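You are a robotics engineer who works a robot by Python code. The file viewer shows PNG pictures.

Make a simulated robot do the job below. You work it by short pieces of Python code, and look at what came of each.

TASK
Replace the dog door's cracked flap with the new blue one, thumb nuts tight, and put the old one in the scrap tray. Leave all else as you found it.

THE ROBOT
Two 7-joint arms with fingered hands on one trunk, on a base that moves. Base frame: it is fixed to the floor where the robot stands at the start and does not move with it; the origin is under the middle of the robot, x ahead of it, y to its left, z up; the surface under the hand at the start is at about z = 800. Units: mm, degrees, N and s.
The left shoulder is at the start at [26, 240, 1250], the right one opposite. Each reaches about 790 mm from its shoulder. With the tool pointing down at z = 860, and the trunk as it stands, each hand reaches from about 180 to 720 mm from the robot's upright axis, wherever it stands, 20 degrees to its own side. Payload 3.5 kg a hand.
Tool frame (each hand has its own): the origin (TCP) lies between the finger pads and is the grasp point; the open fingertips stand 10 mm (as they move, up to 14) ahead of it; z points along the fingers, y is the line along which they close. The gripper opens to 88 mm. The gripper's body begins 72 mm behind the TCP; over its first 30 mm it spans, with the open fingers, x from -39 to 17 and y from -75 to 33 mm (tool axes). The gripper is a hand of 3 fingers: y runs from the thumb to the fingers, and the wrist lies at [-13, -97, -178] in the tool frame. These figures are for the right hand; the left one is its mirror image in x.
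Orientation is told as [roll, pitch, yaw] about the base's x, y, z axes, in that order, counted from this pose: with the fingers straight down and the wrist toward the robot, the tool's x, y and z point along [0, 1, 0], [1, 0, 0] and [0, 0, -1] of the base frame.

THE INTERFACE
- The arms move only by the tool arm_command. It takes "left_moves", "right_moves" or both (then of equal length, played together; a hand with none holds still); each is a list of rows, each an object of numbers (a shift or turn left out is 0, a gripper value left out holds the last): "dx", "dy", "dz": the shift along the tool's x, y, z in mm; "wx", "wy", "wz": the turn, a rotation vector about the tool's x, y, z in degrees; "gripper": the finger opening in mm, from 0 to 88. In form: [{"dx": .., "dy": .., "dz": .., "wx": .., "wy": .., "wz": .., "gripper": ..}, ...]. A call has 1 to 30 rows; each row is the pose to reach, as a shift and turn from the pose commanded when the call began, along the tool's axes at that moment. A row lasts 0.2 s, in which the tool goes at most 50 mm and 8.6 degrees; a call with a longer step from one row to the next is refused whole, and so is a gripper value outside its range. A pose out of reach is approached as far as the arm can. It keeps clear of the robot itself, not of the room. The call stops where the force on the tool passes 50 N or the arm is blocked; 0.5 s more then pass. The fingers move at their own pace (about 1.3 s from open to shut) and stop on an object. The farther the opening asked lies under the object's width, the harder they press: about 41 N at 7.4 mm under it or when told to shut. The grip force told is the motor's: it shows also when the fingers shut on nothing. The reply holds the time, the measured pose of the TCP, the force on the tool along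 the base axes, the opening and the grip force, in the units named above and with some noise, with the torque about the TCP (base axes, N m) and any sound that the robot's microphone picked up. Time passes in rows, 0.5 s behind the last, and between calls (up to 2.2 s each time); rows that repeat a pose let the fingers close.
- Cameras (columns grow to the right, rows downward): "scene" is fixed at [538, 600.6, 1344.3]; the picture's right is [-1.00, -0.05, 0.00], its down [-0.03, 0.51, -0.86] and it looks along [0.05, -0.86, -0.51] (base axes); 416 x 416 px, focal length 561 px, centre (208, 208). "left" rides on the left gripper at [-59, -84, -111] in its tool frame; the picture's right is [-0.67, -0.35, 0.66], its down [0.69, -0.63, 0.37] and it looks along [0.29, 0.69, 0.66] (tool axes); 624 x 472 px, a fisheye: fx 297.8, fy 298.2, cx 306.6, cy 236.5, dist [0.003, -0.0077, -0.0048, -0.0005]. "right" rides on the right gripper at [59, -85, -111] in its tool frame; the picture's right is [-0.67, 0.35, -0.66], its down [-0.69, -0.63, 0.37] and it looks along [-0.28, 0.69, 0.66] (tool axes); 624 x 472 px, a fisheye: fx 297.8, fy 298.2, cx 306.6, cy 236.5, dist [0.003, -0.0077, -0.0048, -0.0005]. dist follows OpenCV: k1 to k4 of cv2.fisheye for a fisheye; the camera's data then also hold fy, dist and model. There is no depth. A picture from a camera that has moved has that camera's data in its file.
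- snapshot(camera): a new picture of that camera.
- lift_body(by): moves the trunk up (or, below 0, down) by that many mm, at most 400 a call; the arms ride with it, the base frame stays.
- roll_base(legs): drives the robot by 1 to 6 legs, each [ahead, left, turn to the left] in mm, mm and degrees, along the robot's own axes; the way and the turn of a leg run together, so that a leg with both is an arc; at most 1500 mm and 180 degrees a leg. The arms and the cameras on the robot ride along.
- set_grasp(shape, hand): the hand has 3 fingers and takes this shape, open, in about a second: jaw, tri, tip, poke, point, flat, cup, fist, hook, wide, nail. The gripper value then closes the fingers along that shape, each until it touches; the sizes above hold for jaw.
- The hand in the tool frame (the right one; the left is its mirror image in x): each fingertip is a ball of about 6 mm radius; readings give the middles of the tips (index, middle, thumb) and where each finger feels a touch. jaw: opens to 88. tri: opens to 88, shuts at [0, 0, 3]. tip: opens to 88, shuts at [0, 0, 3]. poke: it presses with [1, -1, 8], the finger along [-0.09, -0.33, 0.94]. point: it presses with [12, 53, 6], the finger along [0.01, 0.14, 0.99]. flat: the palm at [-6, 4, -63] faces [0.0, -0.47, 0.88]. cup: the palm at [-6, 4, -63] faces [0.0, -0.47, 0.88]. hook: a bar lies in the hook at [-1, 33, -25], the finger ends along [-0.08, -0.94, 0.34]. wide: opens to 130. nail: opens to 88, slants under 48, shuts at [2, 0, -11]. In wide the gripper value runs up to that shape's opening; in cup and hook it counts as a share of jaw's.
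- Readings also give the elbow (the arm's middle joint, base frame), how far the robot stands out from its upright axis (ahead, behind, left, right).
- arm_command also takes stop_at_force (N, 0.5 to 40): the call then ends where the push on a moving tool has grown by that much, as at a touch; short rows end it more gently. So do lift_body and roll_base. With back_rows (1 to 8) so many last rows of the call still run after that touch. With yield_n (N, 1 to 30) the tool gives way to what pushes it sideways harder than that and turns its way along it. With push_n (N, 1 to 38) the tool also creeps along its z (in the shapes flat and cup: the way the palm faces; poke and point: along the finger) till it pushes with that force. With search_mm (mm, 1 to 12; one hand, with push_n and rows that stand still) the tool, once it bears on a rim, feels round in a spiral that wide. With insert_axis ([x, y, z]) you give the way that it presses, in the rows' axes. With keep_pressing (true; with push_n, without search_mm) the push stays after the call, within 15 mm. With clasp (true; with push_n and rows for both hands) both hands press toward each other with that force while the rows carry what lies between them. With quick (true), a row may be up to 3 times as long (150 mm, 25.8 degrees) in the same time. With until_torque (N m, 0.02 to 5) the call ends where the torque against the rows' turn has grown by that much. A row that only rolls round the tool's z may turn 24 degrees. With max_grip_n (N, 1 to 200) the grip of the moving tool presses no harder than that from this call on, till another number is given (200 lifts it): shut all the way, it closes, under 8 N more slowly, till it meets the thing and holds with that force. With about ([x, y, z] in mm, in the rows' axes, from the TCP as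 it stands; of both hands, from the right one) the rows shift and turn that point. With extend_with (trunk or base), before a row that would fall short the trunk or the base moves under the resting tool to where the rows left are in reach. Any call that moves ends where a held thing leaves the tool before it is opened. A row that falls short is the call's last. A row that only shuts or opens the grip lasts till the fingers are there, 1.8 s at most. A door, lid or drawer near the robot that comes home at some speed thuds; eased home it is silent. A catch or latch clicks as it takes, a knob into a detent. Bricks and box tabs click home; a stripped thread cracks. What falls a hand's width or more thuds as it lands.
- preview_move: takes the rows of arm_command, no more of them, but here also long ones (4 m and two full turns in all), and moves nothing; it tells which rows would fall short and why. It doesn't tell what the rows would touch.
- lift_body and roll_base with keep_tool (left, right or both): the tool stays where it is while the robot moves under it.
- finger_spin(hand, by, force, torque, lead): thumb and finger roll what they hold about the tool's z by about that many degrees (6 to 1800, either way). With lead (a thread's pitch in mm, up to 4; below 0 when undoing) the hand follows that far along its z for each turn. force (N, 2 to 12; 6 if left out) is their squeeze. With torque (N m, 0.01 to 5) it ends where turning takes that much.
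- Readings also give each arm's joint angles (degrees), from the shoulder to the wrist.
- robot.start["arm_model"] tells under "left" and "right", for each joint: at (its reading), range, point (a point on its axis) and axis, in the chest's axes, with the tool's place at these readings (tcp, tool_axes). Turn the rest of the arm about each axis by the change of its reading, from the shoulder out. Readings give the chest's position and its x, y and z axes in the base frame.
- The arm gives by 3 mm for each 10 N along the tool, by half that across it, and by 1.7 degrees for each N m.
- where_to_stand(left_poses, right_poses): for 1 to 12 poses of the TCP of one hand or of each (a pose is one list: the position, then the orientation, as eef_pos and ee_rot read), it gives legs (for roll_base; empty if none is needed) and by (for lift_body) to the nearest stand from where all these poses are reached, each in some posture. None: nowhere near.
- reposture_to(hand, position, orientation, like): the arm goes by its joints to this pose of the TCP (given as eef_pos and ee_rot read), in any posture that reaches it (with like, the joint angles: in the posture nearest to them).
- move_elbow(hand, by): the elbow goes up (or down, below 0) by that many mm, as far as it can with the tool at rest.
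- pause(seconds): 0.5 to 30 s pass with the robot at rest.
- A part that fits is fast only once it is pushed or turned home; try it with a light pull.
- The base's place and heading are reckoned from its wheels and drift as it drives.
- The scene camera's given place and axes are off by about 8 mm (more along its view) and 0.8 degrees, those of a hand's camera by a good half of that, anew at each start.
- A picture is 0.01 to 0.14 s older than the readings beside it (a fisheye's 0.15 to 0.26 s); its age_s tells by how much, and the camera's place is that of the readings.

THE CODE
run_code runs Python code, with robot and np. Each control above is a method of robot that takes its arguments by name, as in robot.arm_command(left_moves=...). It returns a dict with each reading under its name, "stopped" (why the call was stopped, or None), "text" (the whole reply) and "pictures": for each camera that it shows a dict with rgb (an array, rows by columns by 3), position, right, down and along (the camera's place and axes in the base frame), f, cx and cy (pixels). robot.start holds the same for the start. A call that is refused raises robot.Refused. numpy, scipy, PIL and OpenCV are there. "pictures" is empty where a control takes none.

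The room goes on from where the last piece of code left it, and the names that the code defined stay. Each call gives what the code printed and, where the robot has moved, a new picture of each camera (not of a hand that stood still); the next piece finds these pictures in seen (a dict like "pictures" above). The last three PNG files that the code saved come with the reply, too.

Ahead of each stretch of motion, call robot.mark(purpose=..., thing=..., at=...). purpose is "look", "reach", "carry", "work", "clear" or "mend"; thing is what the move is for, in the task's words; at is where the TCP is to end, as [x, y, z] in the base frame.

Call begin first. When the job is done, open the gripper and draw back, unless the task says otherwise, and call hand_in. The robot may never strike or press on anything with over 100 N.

Request:
begin()

```text
The code runs in /workdir/runs/start0.
time_s: 0.0
left_eef_pos: [386.2, 123.4, 955.8]
left_ee_rot: [0.0, 0.1, 0.0]
left_ft_force: [-0.6, -0.1, 1.3]
left_wrist_torque: [0.0, -0.01, -0.04]
left_opening: 87.8
left_gripper_force: 0.0
left_shape: jaw
left_fingertips: [[-4.2, 49.3, 2.1], [9.1, 49.5, 2.9], [-0.1, -49.6, 1.3]]
left_joint angles: [7.3, -5.2, -17.7, 129.3, 27.4, -122.8, 54.4]
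left_elbow: [75.1, 204.2, 951.5]
right_eef_pos: [373.6, -218.7, 970.0]
right_ee_rot: [0.0, 0.1, 0.0]
right_ft_force: [-0.1, 0.1, 0.3]
right_wrist_torque: [0.03, 0.0, -0.02]
right_opening: 87.6
right_gripper_force: 0.0
right_shape: jaw
right_fingertips: [[5.5, 49.1, 2.4], [-9.0, 50.4, 3.2], [0.2, -50.7, 0.4]]
right_joint angles: [5.7, -0.4, -0.4, 136.8, 44.6, -128.7, 47.3]
right_elbow: [66.5, -238.4, 952.4]
trunk travel left (down, up): [-325.0, 129.0]
robot x, y, heading: [-1.5, -0.6, 0.1]
stands out: [450.0, 242.0, 300.0, 296.0]
chest position: [-14.2, -0.2, 1249.3]
chest axes: [[0.9989, 0.0, -0.0469], [0.0, 1.0, 0.0003], [0.0469, -0.0003, 0.9989]]
at 0 s; pictures: scene, right, left
```

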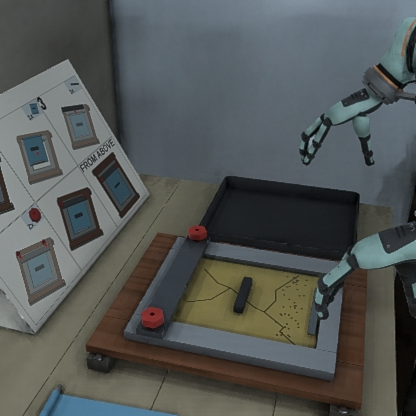

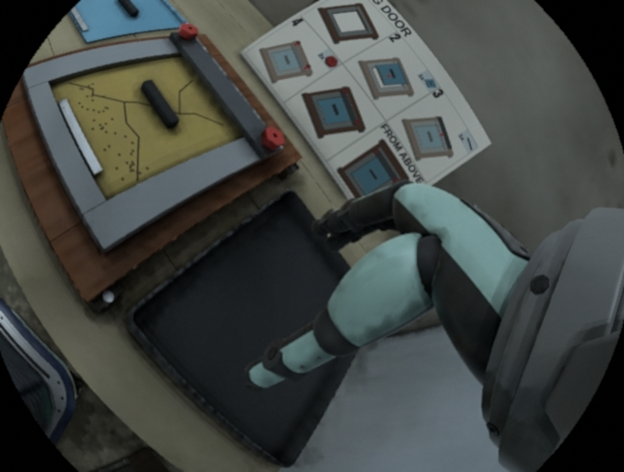

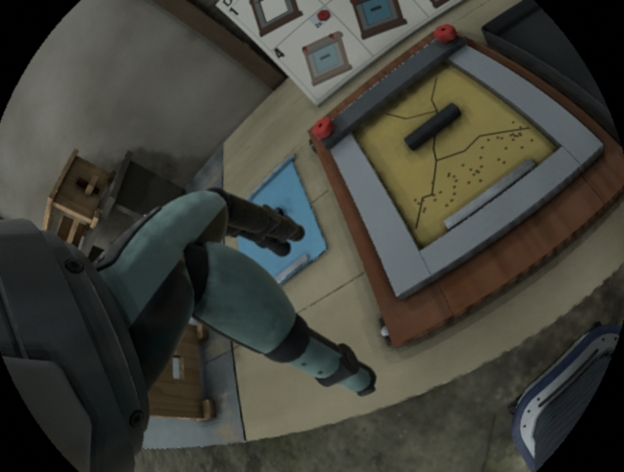

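```python
from PIL import Image
import cv2, json
S=robot.start
print(S.keys())
for k,p in S['pictures'].items():
    print(k,{a:(b if a!='rgb' else b.shape) for a,b in p.items()})
print(S['arm_model'])
def up(p,box,s,name):
    im=Image.fromarray(p['rgb']).crop(box)
    im=im.resize((int(im.width*s),int(im.height*s)),Image.BICUBIC); im.save(name)
up(S['pictures']['scene'],(0,40,170,340),4,'a.png')
up(S['pictures']['scene'],(60,160,416,416),3.5,'b.png')
up(S['pictures']['right'],(230,0,500,210),4.5,'c.png')
```

```text
dict_keys(['stopped', 'text', 'time_s', 'left_eef_pos', 'left_ee_rot', 'left_ft_force', 'left_wrist_torque', 'left_opening', 'left_gripper_force', 'left_shape', 'left_fingertips', 'left_joint angles', 'left_elbow', 'right_eef_pos', 'right_ee_rot', 'right_ft_force', 'right_wrist_torque', 'right_opening', 'right_gripper_force', 'right_shape', 'right_fingertips', 'right_joint angles', 'right_elbow', 'trunk travel left (down, up)', 'robot x, y, heading', 'stands out', 'chest position', 'chest axes', 'pictures', 'arm_model'])
scene {'position': array([ 538. ,  600.6, 1344.3]), 'right': array([-0.9986, -0.0532,  0.    ]), 'down': array([-0.027 ,  0.5075, -0.8612]), 'along': array([ 0.0458, -0.86  , -0.5082]), 'f': 560.6, 'cx': 208.0, 'cy': 208.0, 'age_s': 0.11, 'rgb': (416, 416, 3)}
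right {'position': array([ 290.3, -159.2, 1081.7]), 'right': array([ 0.3488, -0.6702,  0.6551]), 'down': array([-0.6302, -0.685 , -0.3653]), 'along': array([ 0.6937, -0.2854, -0.6614]), 'f': 297.8, 'cx': 306.6, 'cy': 236.5, 'fy': 298.2, 'dist': array([ 0.003 , -0.0077, -0.0048, -0.0005]), 'model': 'fisheye', 'age_s': 0.178, 'rgb': (472, 624, 3)}
left {'position': array([ 301.2,   62.8, 1067.9]), 'right': array([-0.3489, -0.6691, -0.6563]), 'down': array([-0.6318,  0.6852, -0.3626]), 'along': array([ 0.6922,  0.2881, -0.6618]), 'f': 297.8, 'cx': 306.6, 'cy': 236.5, 'fy': 298.2, 'dist': array([ 0.003 , -0.0077, -0.0048, -0.0005]), 'model': 'fisheye', 'age_s': 0.179, 'rgb': (472, 624, 3)}
{'left': {'at': [7.31, -5.19, -17.66, 129.34, 27.44, -122.83, 54.38], 'range': [[-66.0, 170.0], [-23.0, 147.0], [-147.0, 147.0], [2.0, 144.0], [-164.0, 164.0], [-164.0, 164.0], [-172.0, 172.0]], 'point': [[38.6, 173.4, 1.1], [41.1, 240.7, 1.2], [51.8, 232.3, -88.1], [103.7, 203.0, -292.3], [182.3, 176.2, -244.3], [307.6, 136.9, -100.9], [342.7, 136.9, -143.2]], 'axis': [[0.0003, -0.9554, -0.2953], [0.9917, -0.0376, 0.1227], [-0.1188, 0.0929, 0.9886], [-0.3471, -0.9367, 0.0463], [-0.6441, 0.2022, -0.7377], [-0.8609, -0.5046, -0.0646], [-0.6386, -0.0002, 0.7696]], 'slides': [False, False, False, False, False, False, False], 'tcp': [412.7, 124.3, -274.0], 'tool_axes': [[-0.0003, 1.0, 0.0], [0.9989, 0.0003, 0.0469], [0.0469, 0.0, -0.9989]]}, 'right': {'at': [5.68, -0.36, -0.35, 136.83, 44.64, -128.72, 47.28], 'range': [[-66.0, 170.0], [-23.0, 147.0], [-147.0, 147.0], [2.0, 144.0], [-164.0, 164.0], [-164.0, 164.0], [-172.0, 172.0]], 'point': [[38.6, -172.7, 1.2], [40.5, -240.0, 1.3], [49.1, -239.4, -88.6], [98.0, -236.8, -295.7], [176.7, -234.2, -240.9], [295.5, -230.5, -87.1], [330.6, -230.5,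 -129.4]], 'axis': [[-0.0003, -0.9553, 0.2958], [-0.995, -0.0292, -0.0956], [0.0954, 0.0073, -0.9954], [0.0359, -0.9993, -0.0039], [0.611, 0.0189, 0.7914], [0.8089, -0.5875, 0.0215], [0.6385, -0.0003, -0.7696]], 'slides': [False, False, False, False, False, False, False], 'tcp': [400.6, -217.9, -260.2], 'tool_axes': [[0.0001, 1.0, -0.0002], [0.9989, -0.0001, 0.0468], [0.0468, -0.0003, -0.9989]]}}
at 0 s; pictures: a.png, b.png, c.png
```

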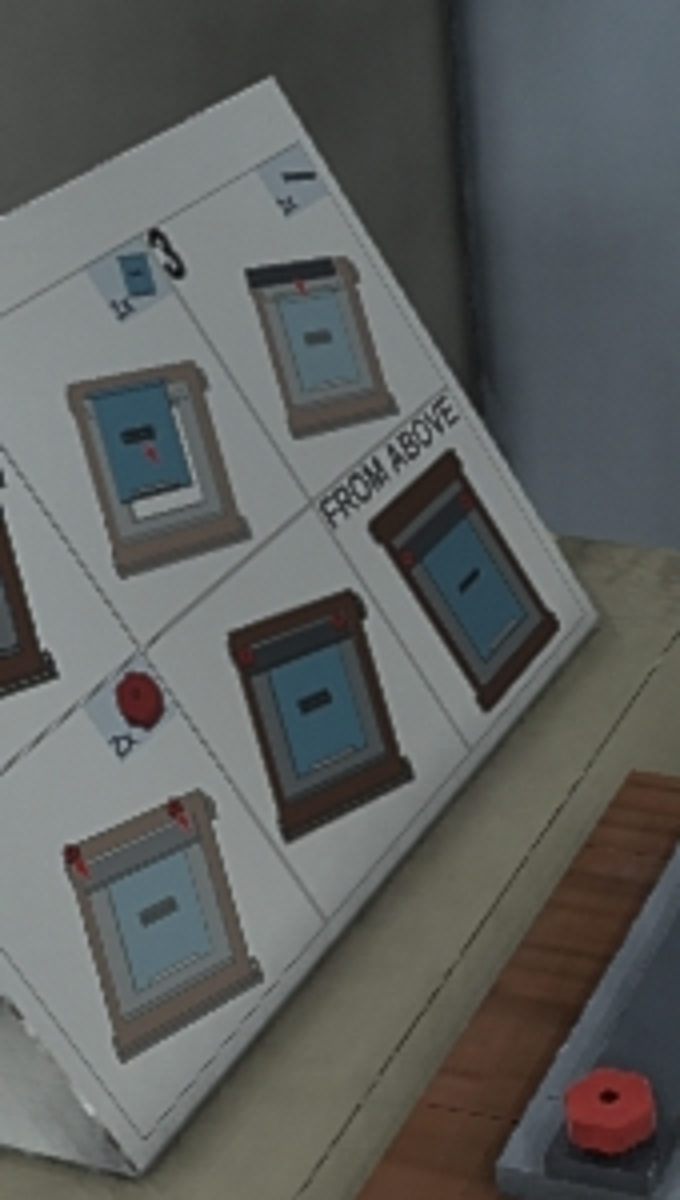

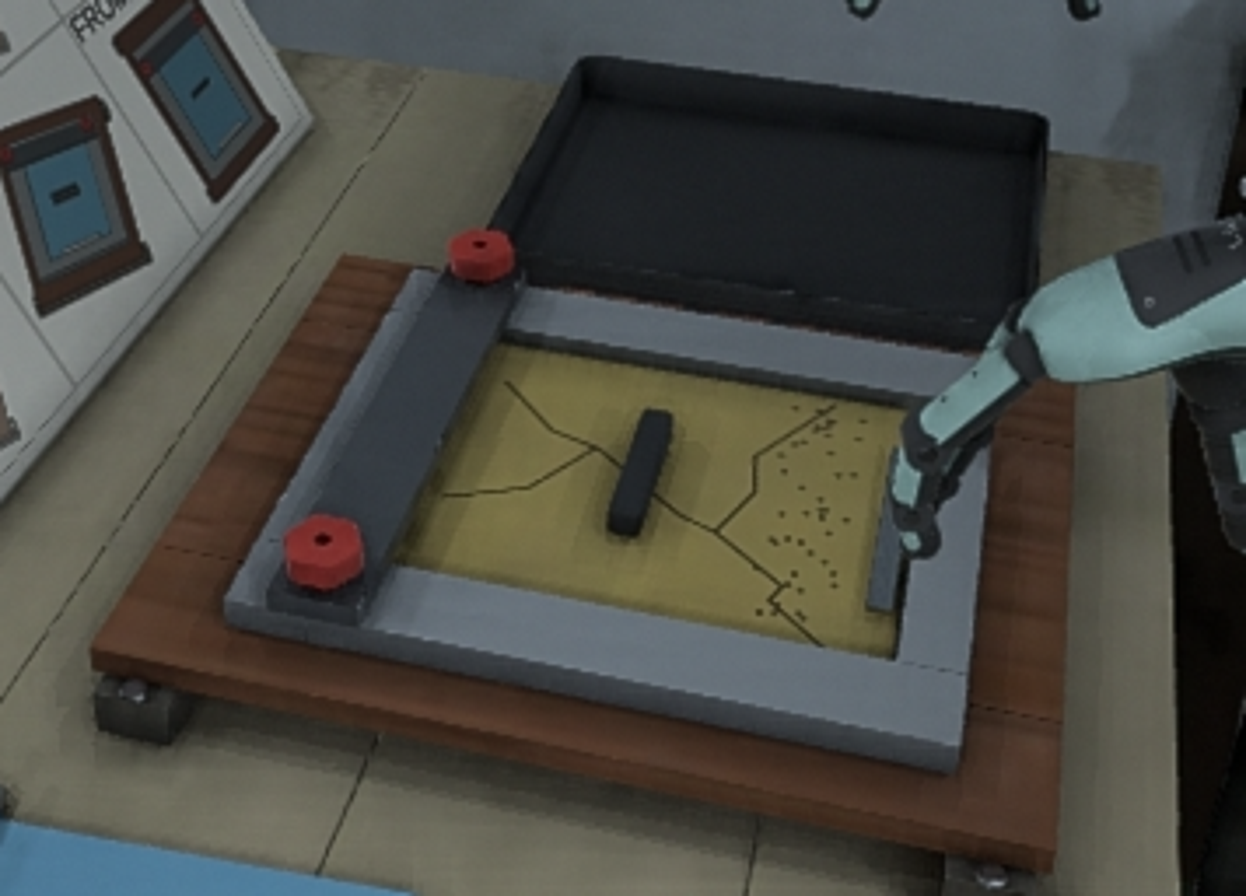

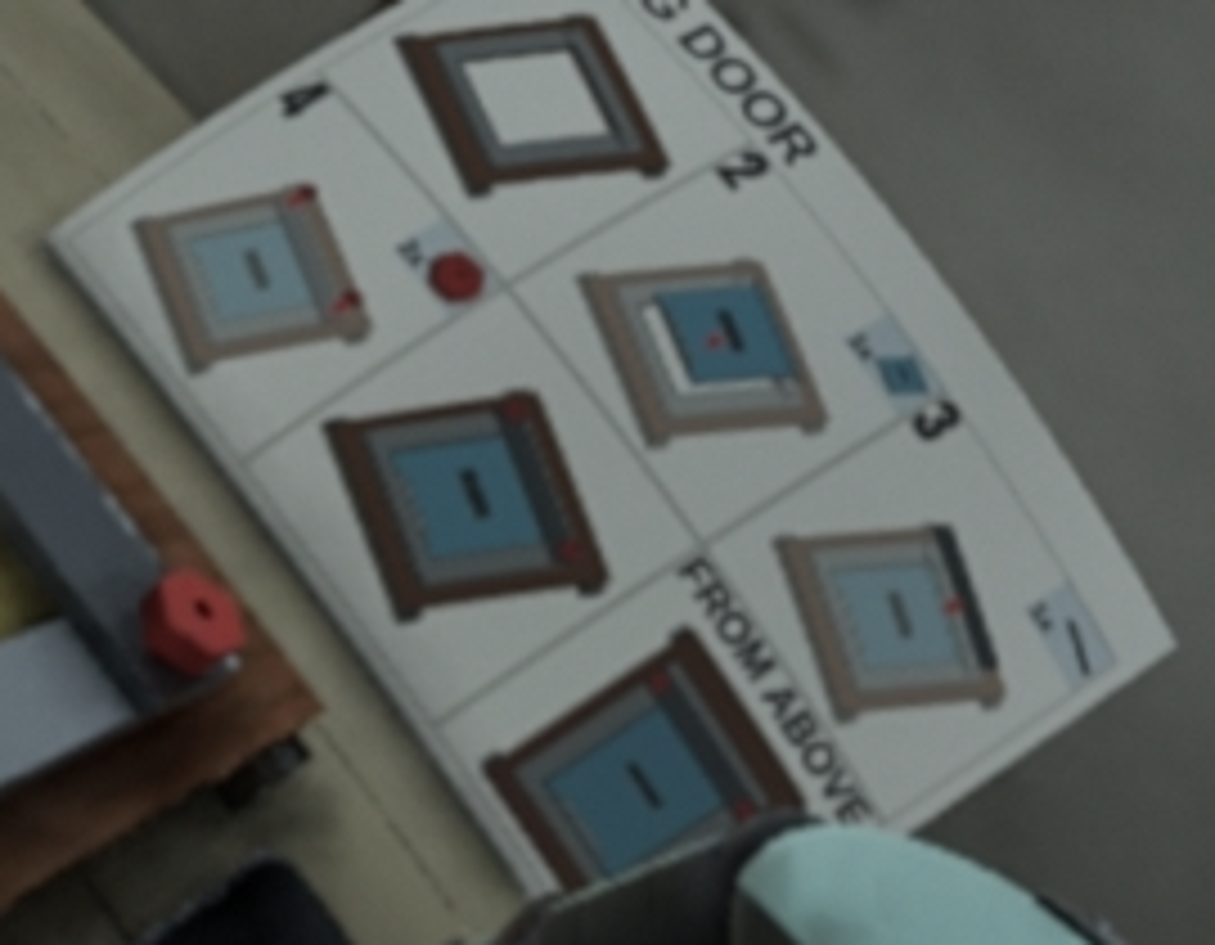

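```python
def ray(p,u,v):
    if p.get('model')=='fisheye':
        x=(u-p['cx'])/p['f']; y=(v-p['cy'])/p['fy']
        td=np.hypot(x,y); th=td; k=p['dist']
        for _ in range(20):
            f=th*(1+k[0]*th**2+k[1]*th**4+k[2]*th**6+k[3]*th**8)-td
            df=1+3*k[0]*th**2+5*k[1]*th**4+7*k[2]*th**6+9*k[3]*th**8
            th-=f/df
        s=np.sin(th)/max(td,1e-9)
        d=np.array([x*s,y*s,np.cos(th)])
    else:
        d=np.array([(u-p['cx'])/p['f'],(v-p['cy'])/p['f'],1.]); d/=np.linalg.norm(d)
    return d[0]*np.array(p['right'])+d[1]*np.array(p['down'])+d[2]*np.array(p['along'])
def proj(p,X):
    X=np.asarray(X,float); D=X-np.array(p['position'])
    x=D@np.array(p['right']); y=D@np.array(p['down']); z=D@np.array(p['along'])
    if p.get('model')=='fisheye':
        r=np.hypot(x,y); th=np.arctan2(r,z); k=p['dist']
        td=th*(1+k[0]*th**2+k[1]*th**4+k[2]*th**6+k[3]*th**8)
        s=td/np.maximum(r,1e-9)
        return np.stack([p['cx']+p['f']*x*s,p['cy']+p['fy']*y*s],-1)
    return np.stack([p['cx']+p['f']*x/z,p['cy']+p['f']*y/z],-1)
def onz(p,u,v,z):
    d=ray(p,u,v); o=np.array(p['position']); return o+d*(z-o[2])/d[2]
def tri(obs):
    A=np.zeros((3,3)); b=np.zeros(3)
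    for p,u,v in obs:
        d=ray(p,u,v); M=np.eye(3)-np.outer(d,d); A+=M; b+=M@np.array(p['position'])
    X=np.linalg.solve(A,b)
    res=[float(np.linalg.norm(np.cross(X-np.array(p['position']),ray(p,u,v)))) for p,u,v in obs]
    return X.round(1),np.round(res,1)
from PIL import ImageDraw
def ortho(p,z,x0,x1,y0,y1,s,name=None,grid=20,gain=1.0):
    # image: up = +x, left = +y
    H=int((x1-x0)*s); W=int((y1-y0)*s)
    xs=x1-(np.arange(H)+.5)/s; ys=y1-(np.arange(W)+.5)/s
    X=np.stack(np.broadcast_arrays(xs[:,None],ys[None,:],z),-1).astype(float)
    uv=proj(p,X).astype(np.float32)
    im=cv2.remap(p['rgb'],uv[...,0],uv[...,1],cv2.INTER_CUBIC)
    im=np.clip(im.astype(float)*gain,0,255).astype(np.uint8)
    I=Image.fromarray(im); d=ImageDraw.Draw(I)
    if grid:
        for x in range(int(np.ceil(x0/grid))*grid,int(x1)+1,grid):
            r=(x1-x)*s; d.line([(0,r),(8,r)],fill=(255,255,0)); d.text((10,r-5),str(x),fill=(255,255,0))
            for y in range(int(np.ceil(y0/grid))*grid,int(y1)+1,grid):
                c=(y1-y)*s; d.line([(c-2,r),(c+2,r)],fill=(0,255,255)); d.line([(c,r-2),(c,r+2)],fill=(0,255,255))
        for y in range(int(np.ceil(y0/grid))*grid,int(y1)+1,grid):
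            c=(y1-y)*s; d.line([(c,0),(c,8)],fill=(255,255,0)); d.text((c-8,10),str(y),fill=(255,255,0))
    if name: I.save(name)
    return I
def upg(p,box,s,name,step=10,gain=1.0):
    a=np.clip(p['rgb'].astype(float)*gain,0,255).astype(np.uint8)
    im=Image.fromarray(a).crop(box)
    im=im.resize((int(im.width*s),int(im.height*s)),Image.BICUBIC); d=ImageDraw.Draw(im)
    for u in range(int(np.ceil(box[0]/step))*step,box[2],step):
        c=(u-box[0]+.5)*s; d.line([(c,0),(c,6)],fill=(255,255,0)); d.text((c-8,8),str(u),fill=(255,255,0))
    for v in range(int(np.ceil(box[1]/step))*step,box[3],step):
        c=(v-box[1]+.5)*s; d.line([(0,c),(6,c)],fill=(255,255,0)); d.text((8,c-5),str(v),fill=(255,255,0))
    if name: im.save(name)
    return im
P0=S['pictures']
upg(P0['right'],(0,0,320,320),4,'a.png',20,1.4)
upg(P0['left'],(300,0,624,350),3.6,'b.png',20,1.4)
upg(P0['left'],(200,120,360,310),6,'c.png',10,1.4)
```

```text
at 0 s; pictures: a.png, b.png, c.png
```

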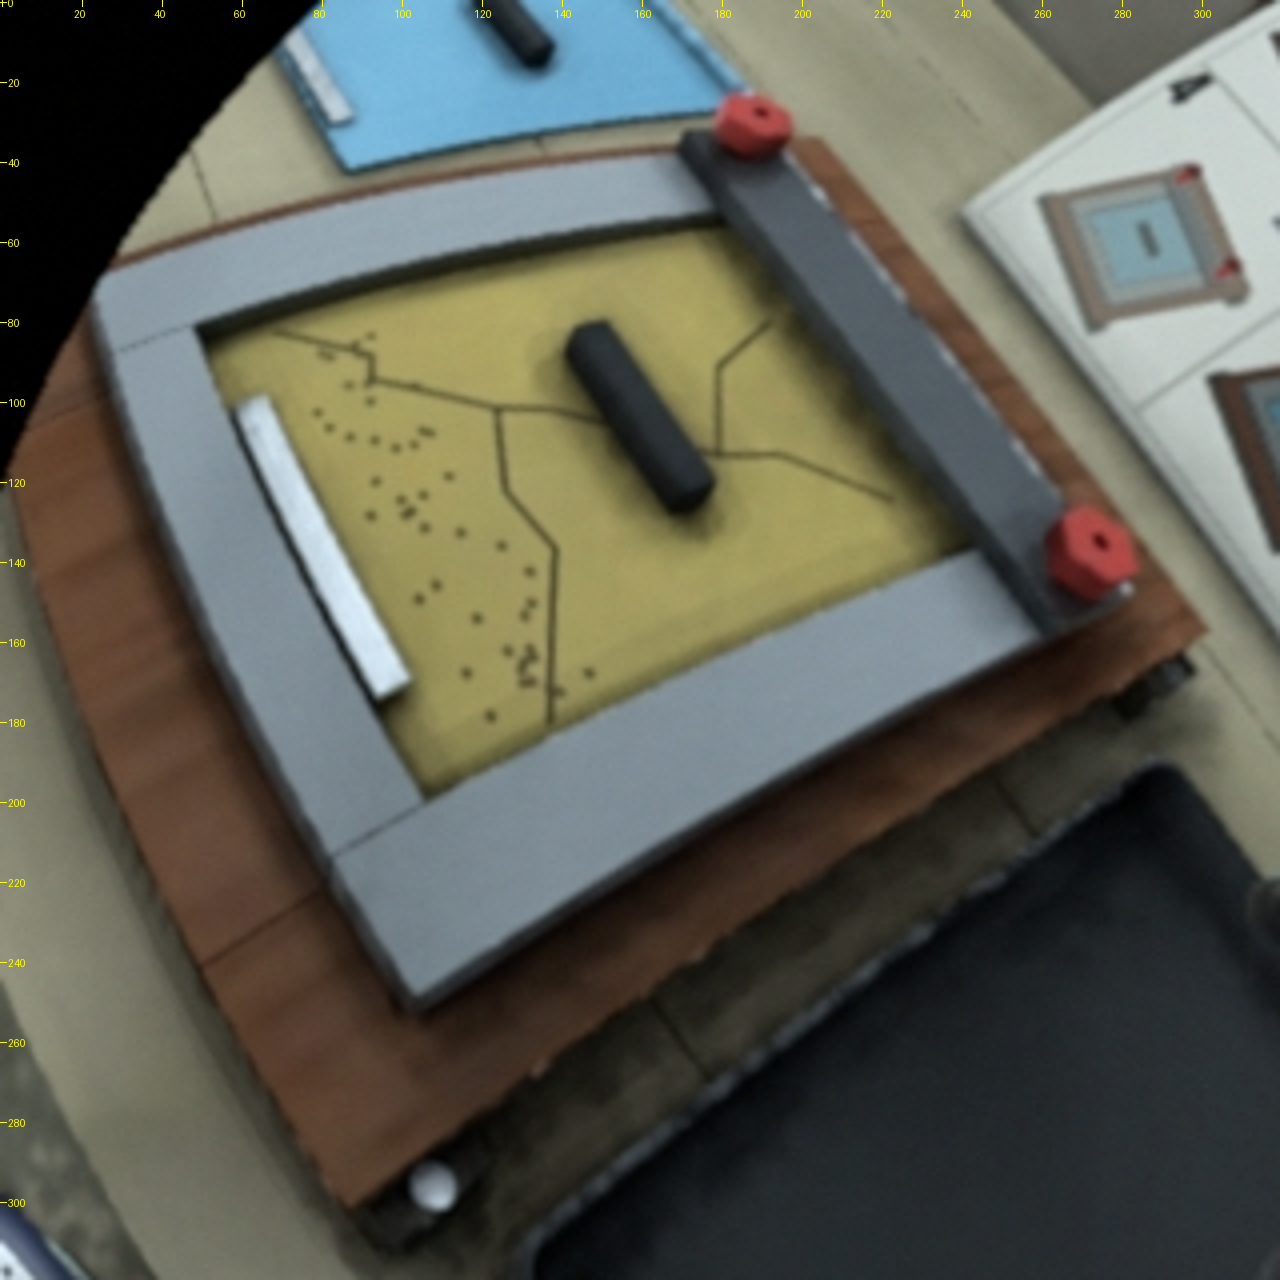

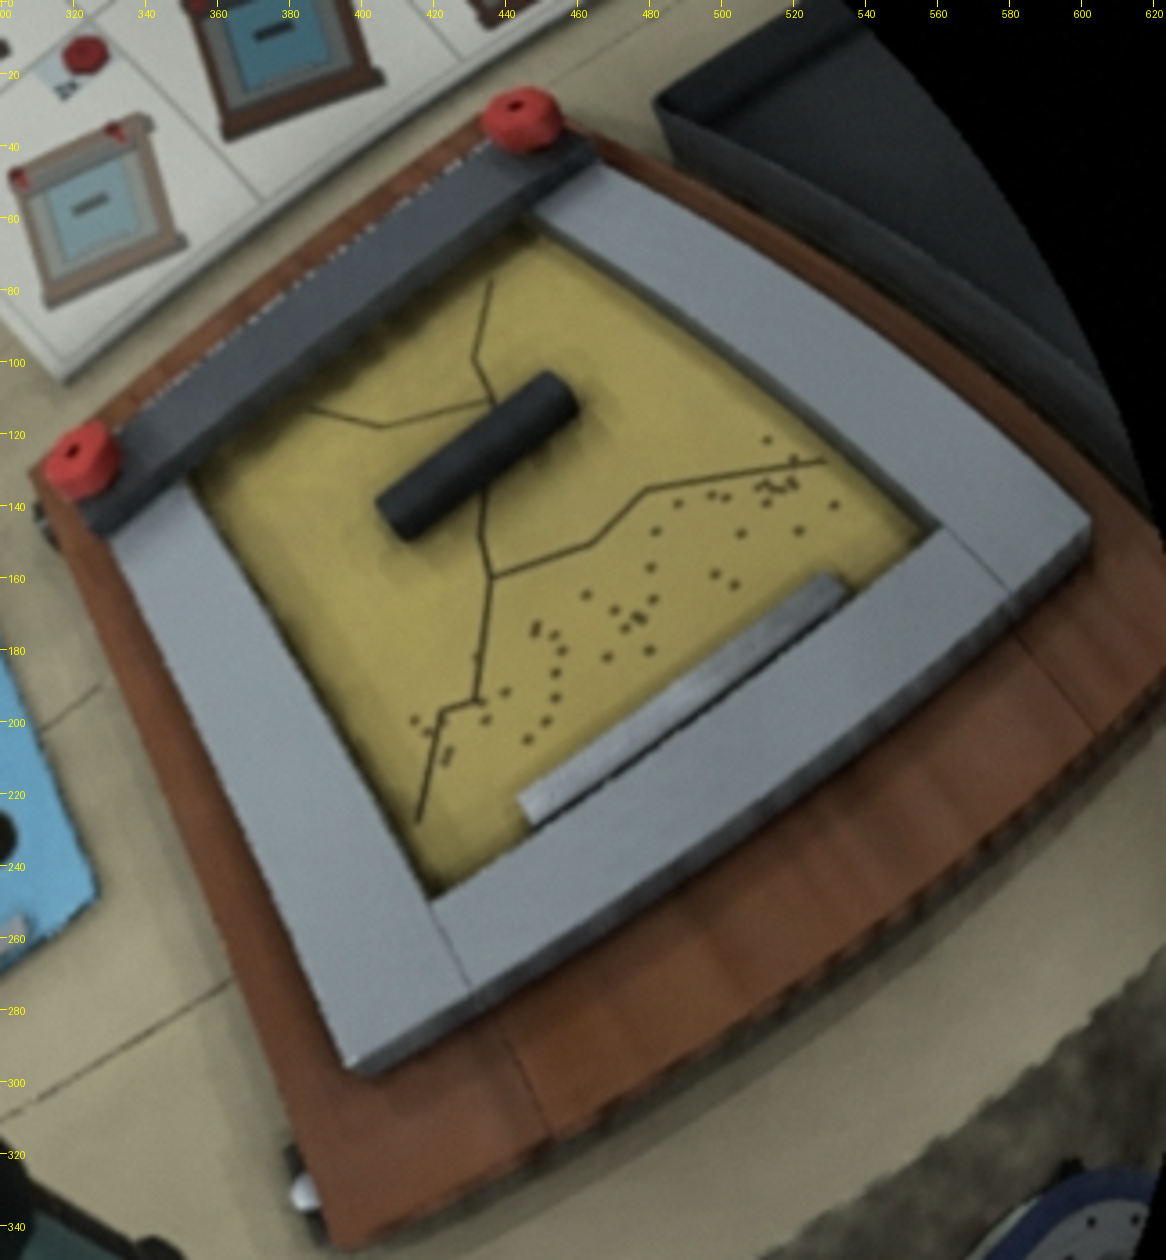

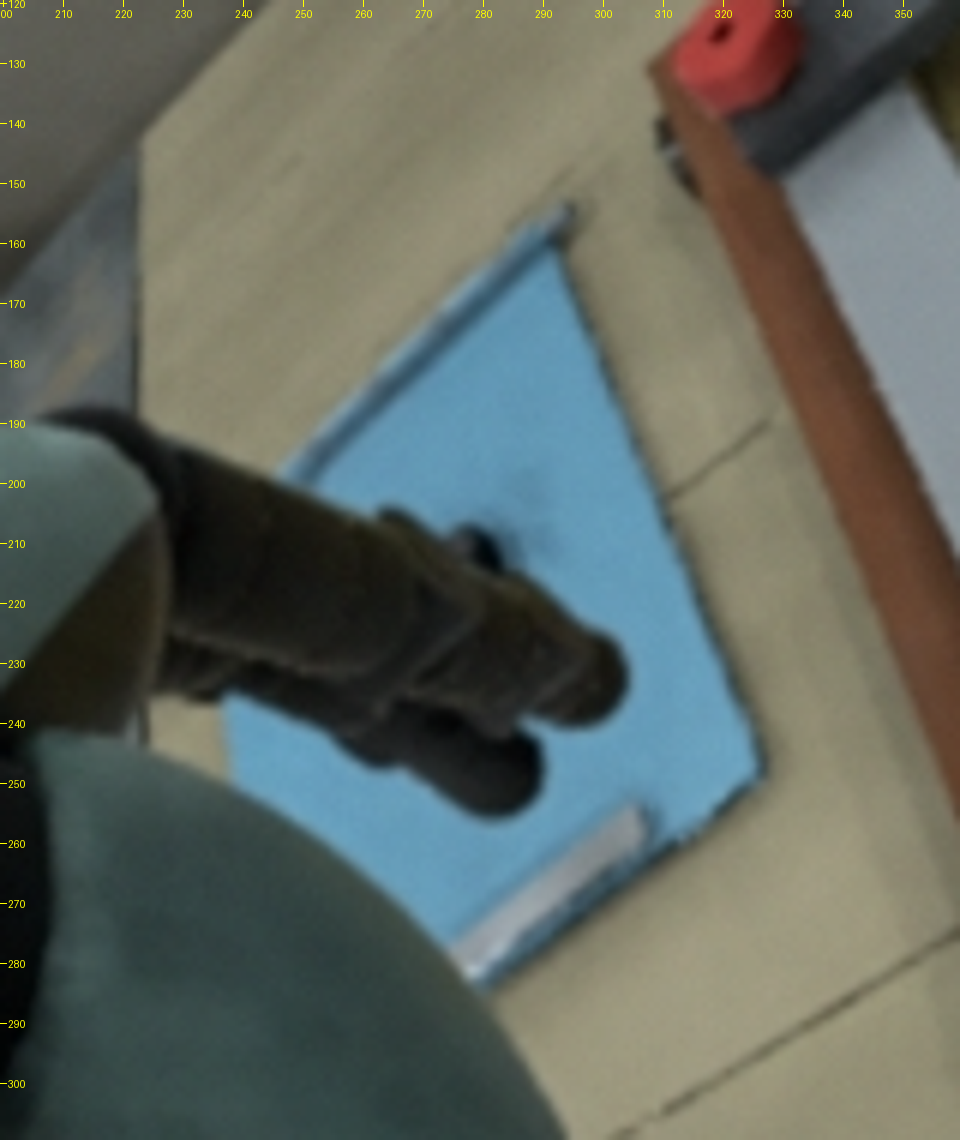

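```python
sc,R,L=P0['scene'],P0['right'],P0['left']
def cs(x,y): return (60+x/3.5-.5,160+y/3.5-.5)
def cr(x,y): return (x/4-.5,y/4-.5)
def cl(x,y): return (300+x/3.6-.5,y/3.6-.5)
pts={
'nutL':[(sc,*cs(323,539)),(R,*cr(761,112)),(L,*cl(73,452))],
'nutR':[(sc,*cs(479,244)),(R,*cr(1101,541)),(L,*cl(516,106))],
'crackA':[(sc,*cs(717,531)),(R,*cr(498,409)),(L,*cl(491,577))],
'crackB':[(sc,*cs(597,449)),(R,*cr(718,454)),(L,*cl(493,402))],
'crackC':[(sc,*cs(757,456)),(R,*cr(555,548)),(L,*cl(645,490))],
'inNL':[(sc,*cs(897,660)),(R,*cr(195,326)),(L,*cl(430,903))],
'inNR':[(R,*cr(425,802)),(L,*cl(942,524))],
'outNL':[(sc,*cs(962,745)),(L,*cl(350,1062))],
'outNR':[(R,*cr(415,997)),(L,*cl(1090,518))],
'woodFL':[(sc,*cs(92,652)),(R,*cr(818,138)),(L,*cl(30,470))],
'woodFR':[(sc,*cs(343,256)),(R,*cr(1208,630))],
'blueNR':[(R,*cr(348,172)),(L,200+765/6-.5,120+772/6-.5)],
}
for k,o in pts.items():
    print(k,*tri(o), '| hands only', tri([q for q in o if q[0] is not sc])[0] if len([q for q in o if q[0] is not sc])>1 else '')
```

```text
nutL [639.2  58.8 867.4] [1.3 1.7 0.7] | hands only [640.   58.6 867.5]
nutR [ 597.7 -146.2  866.4] [3.1 3.5 0.6] | hands only [ 600.4 -147.5  866.3]
crackA [493.4   2.9 830.1] [2.1 1.8 0.9] | hands only [493.8   2.2 831. ]
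crackB [541.7 -46.1 830.2] [2.4 2.7 0.8] | hands only [542.8 -46.7 830.6]
crackC [475.5 -45.7 829.8] [2.5 2.2 0.9] | hands only [476.1 -46.4 830.7]
inNL [430.7  77.7 836.5] [0.7 1.2 1.2] | hands only [429.9  76.6 838.4]
inNR [397.8 -83.3 838. ] [0.8 0.8] | hands only [397.8 -83.3 838. ]
outNL [412.9 116.2 835. ] [0.3 0.3] | hands only 
outNR [ 366.2 -113.5  836.8] [0.5 0.5] | hands only [ 366.2 -113.5  836.8]
woodFL [724.1  77.4 825.9] [1.7 1.2 1. ] | hands only [723.1  76.5 827.3]
woodFR [ 668.2 -195.9  825.9] [3.6 3.6] | hands only 
blueNR [545.1 164.8 795.1] [0.3 0.3] | hands only [545.1 164.8 795.1]
at 0 s; pictures: none, as the robot has not moved
```

```python
a=ortho(R,837,330,760,-230,170,2.2,None,40,1.4)
b=ortho(L,837,330,760,-230,170,2.2,None,40,1.4)
W=Image.new('RGB',(a.width*2,a.height)); W.paste(b,(0,0)); W.paste(a,(a.width,0)); W.save('a.png')
a=ortho(R,797,280,900,-500,450,1.3,'b.png',50,1.5)
b=ortho(L,797,280,900,-350,600,1.3,'c.png',50,1.5)
```

```text
at 0 s; pictures: a.png, b.png, c.png
```

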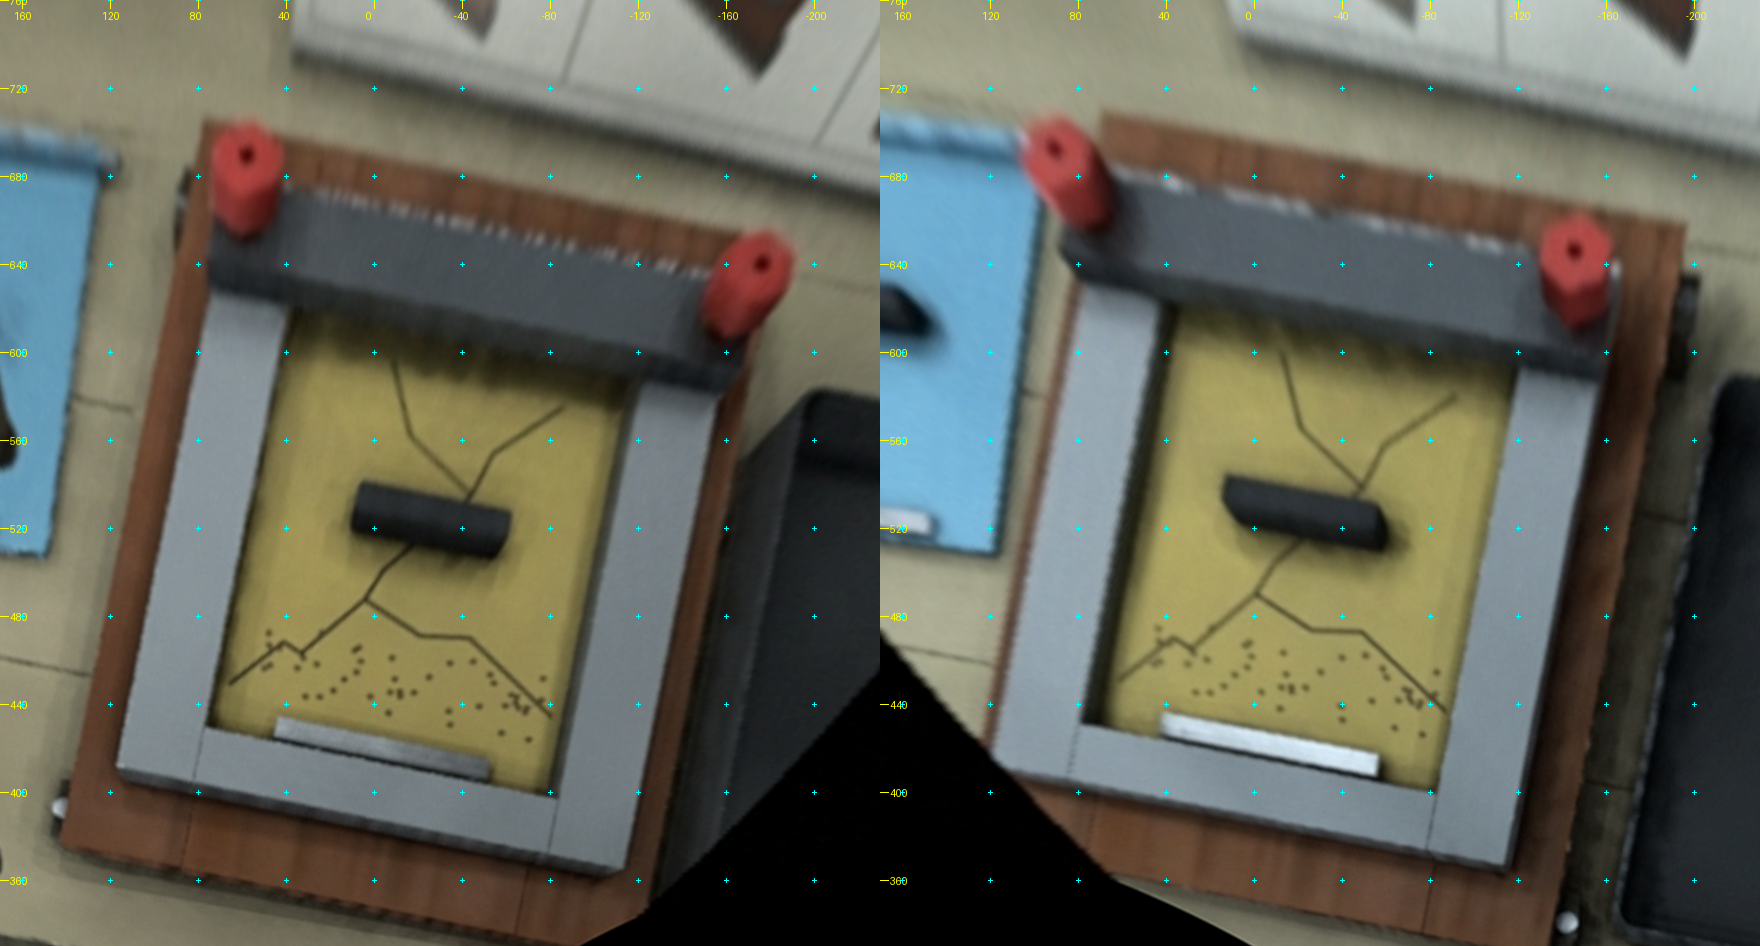

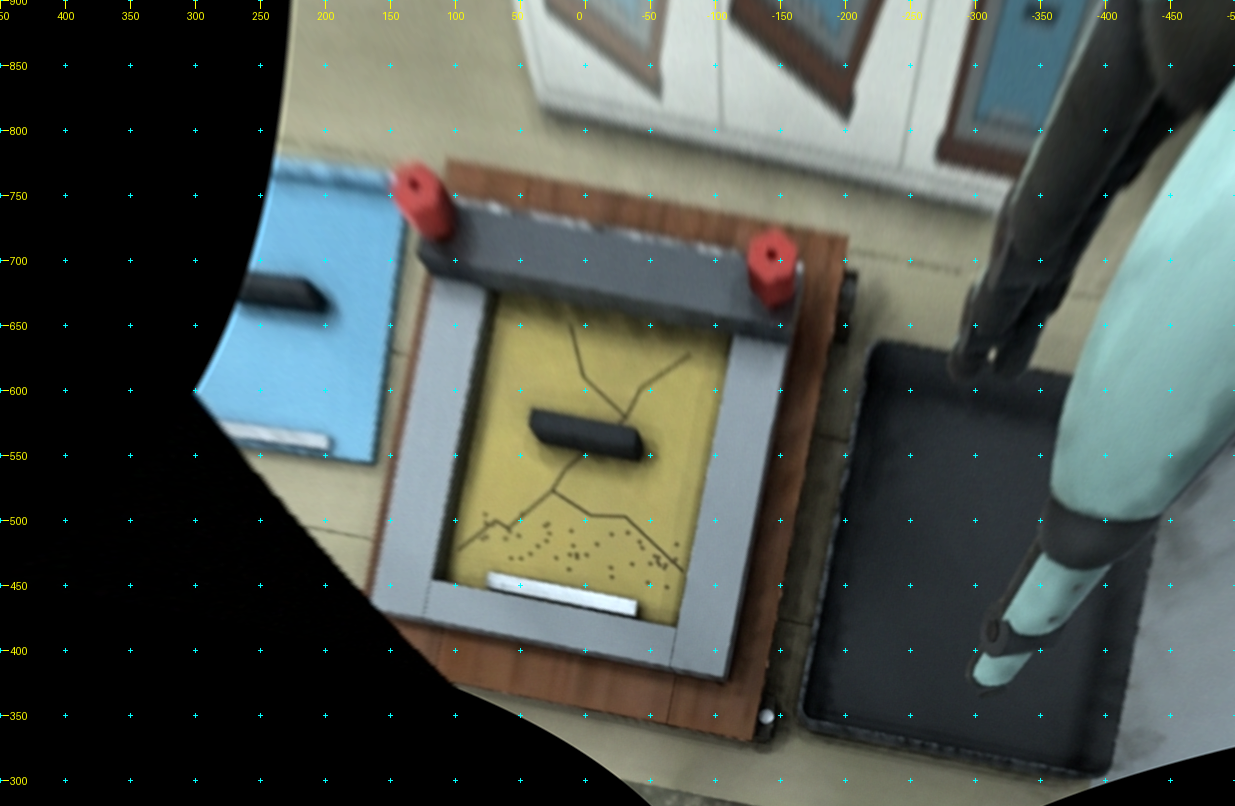

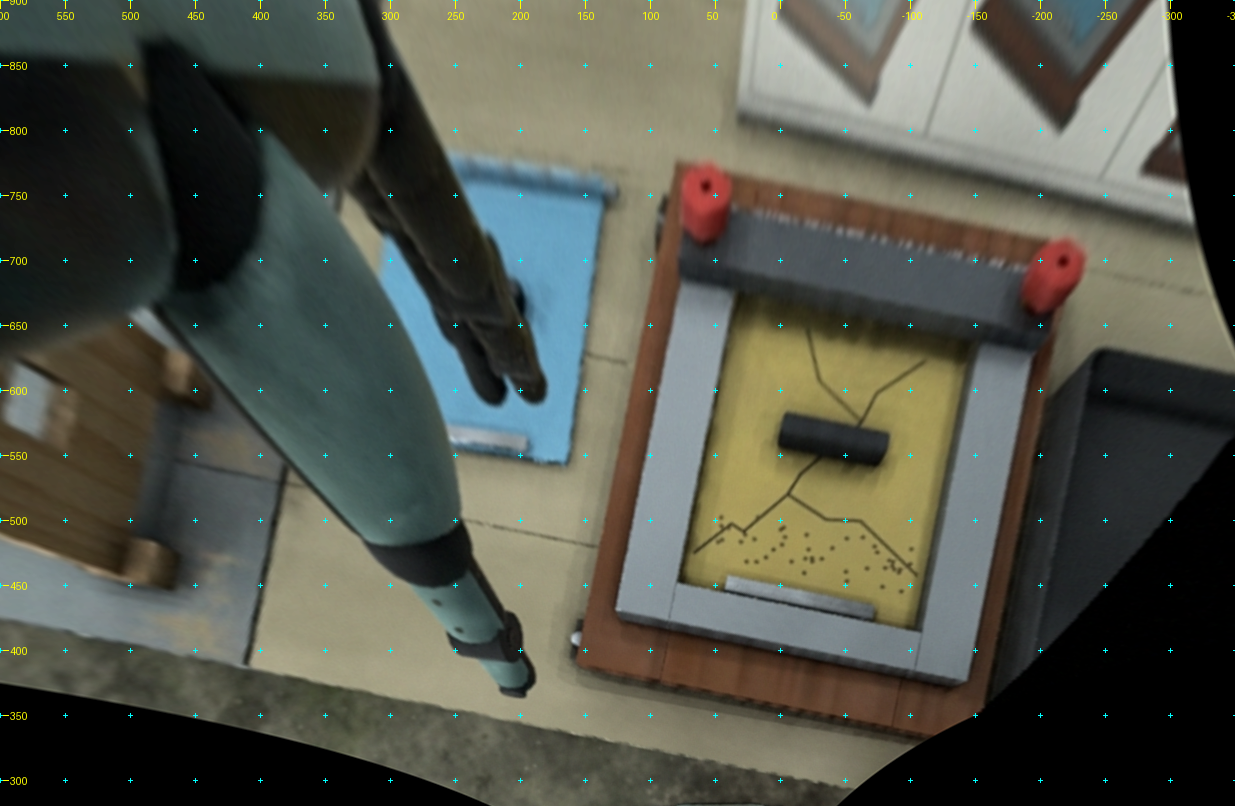

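```python
def avg(cam,n=6):
    ps=[robot.snapshot(camera=cam)['pictures'][cam] for _ in range(n)]
    p=dict(ps[-1]); p['rgb']=np.mean([q['rgb'].astype(float) for q in ps],0).round().astype(np.uint8)
    for k in ('position','right','down','along'): p[k]=np.mean([q[k] for q in ps],0)
    return p
A0={c:avg(c) for c in ('scene','left','right')}
def sheet(ims,name,cols=3):
    w=max(i.width for i in ims); h=max(i.height for i in ims); rows=(len(ims)+cols-1)//cols
    W=Image.new('RGB',(w*cols,h*rows))
    for k,i in enumerate(ims): W.paste(i,((k%cols)*w,(k//cols)*h))
    W.save(name)
ims=[]
for X in ([639.5,58.7,860],[599,-147,860]):
    for c in ('scene','left','right'):
        u,v=proj(A0[c],X); u=int(u);v=int(v)
        ims.append(upg(A0[c],(u-25,v-25,u+25,v+25),10,None,10,1.5))
sheet(ims,'a.png')
ims=[]
for X in ([639.5,58.7],[599,-147]):
    for c in ('scene','left','right'):
        ims.append(ortho(A0[c],867,X[0]-35,X[0]+35,X[1]-35,X[1]+35,7,None,10,1.5))
sheet(ims,'b.png')
```

```text
at 0 s; pictures: a.png, b.png
```

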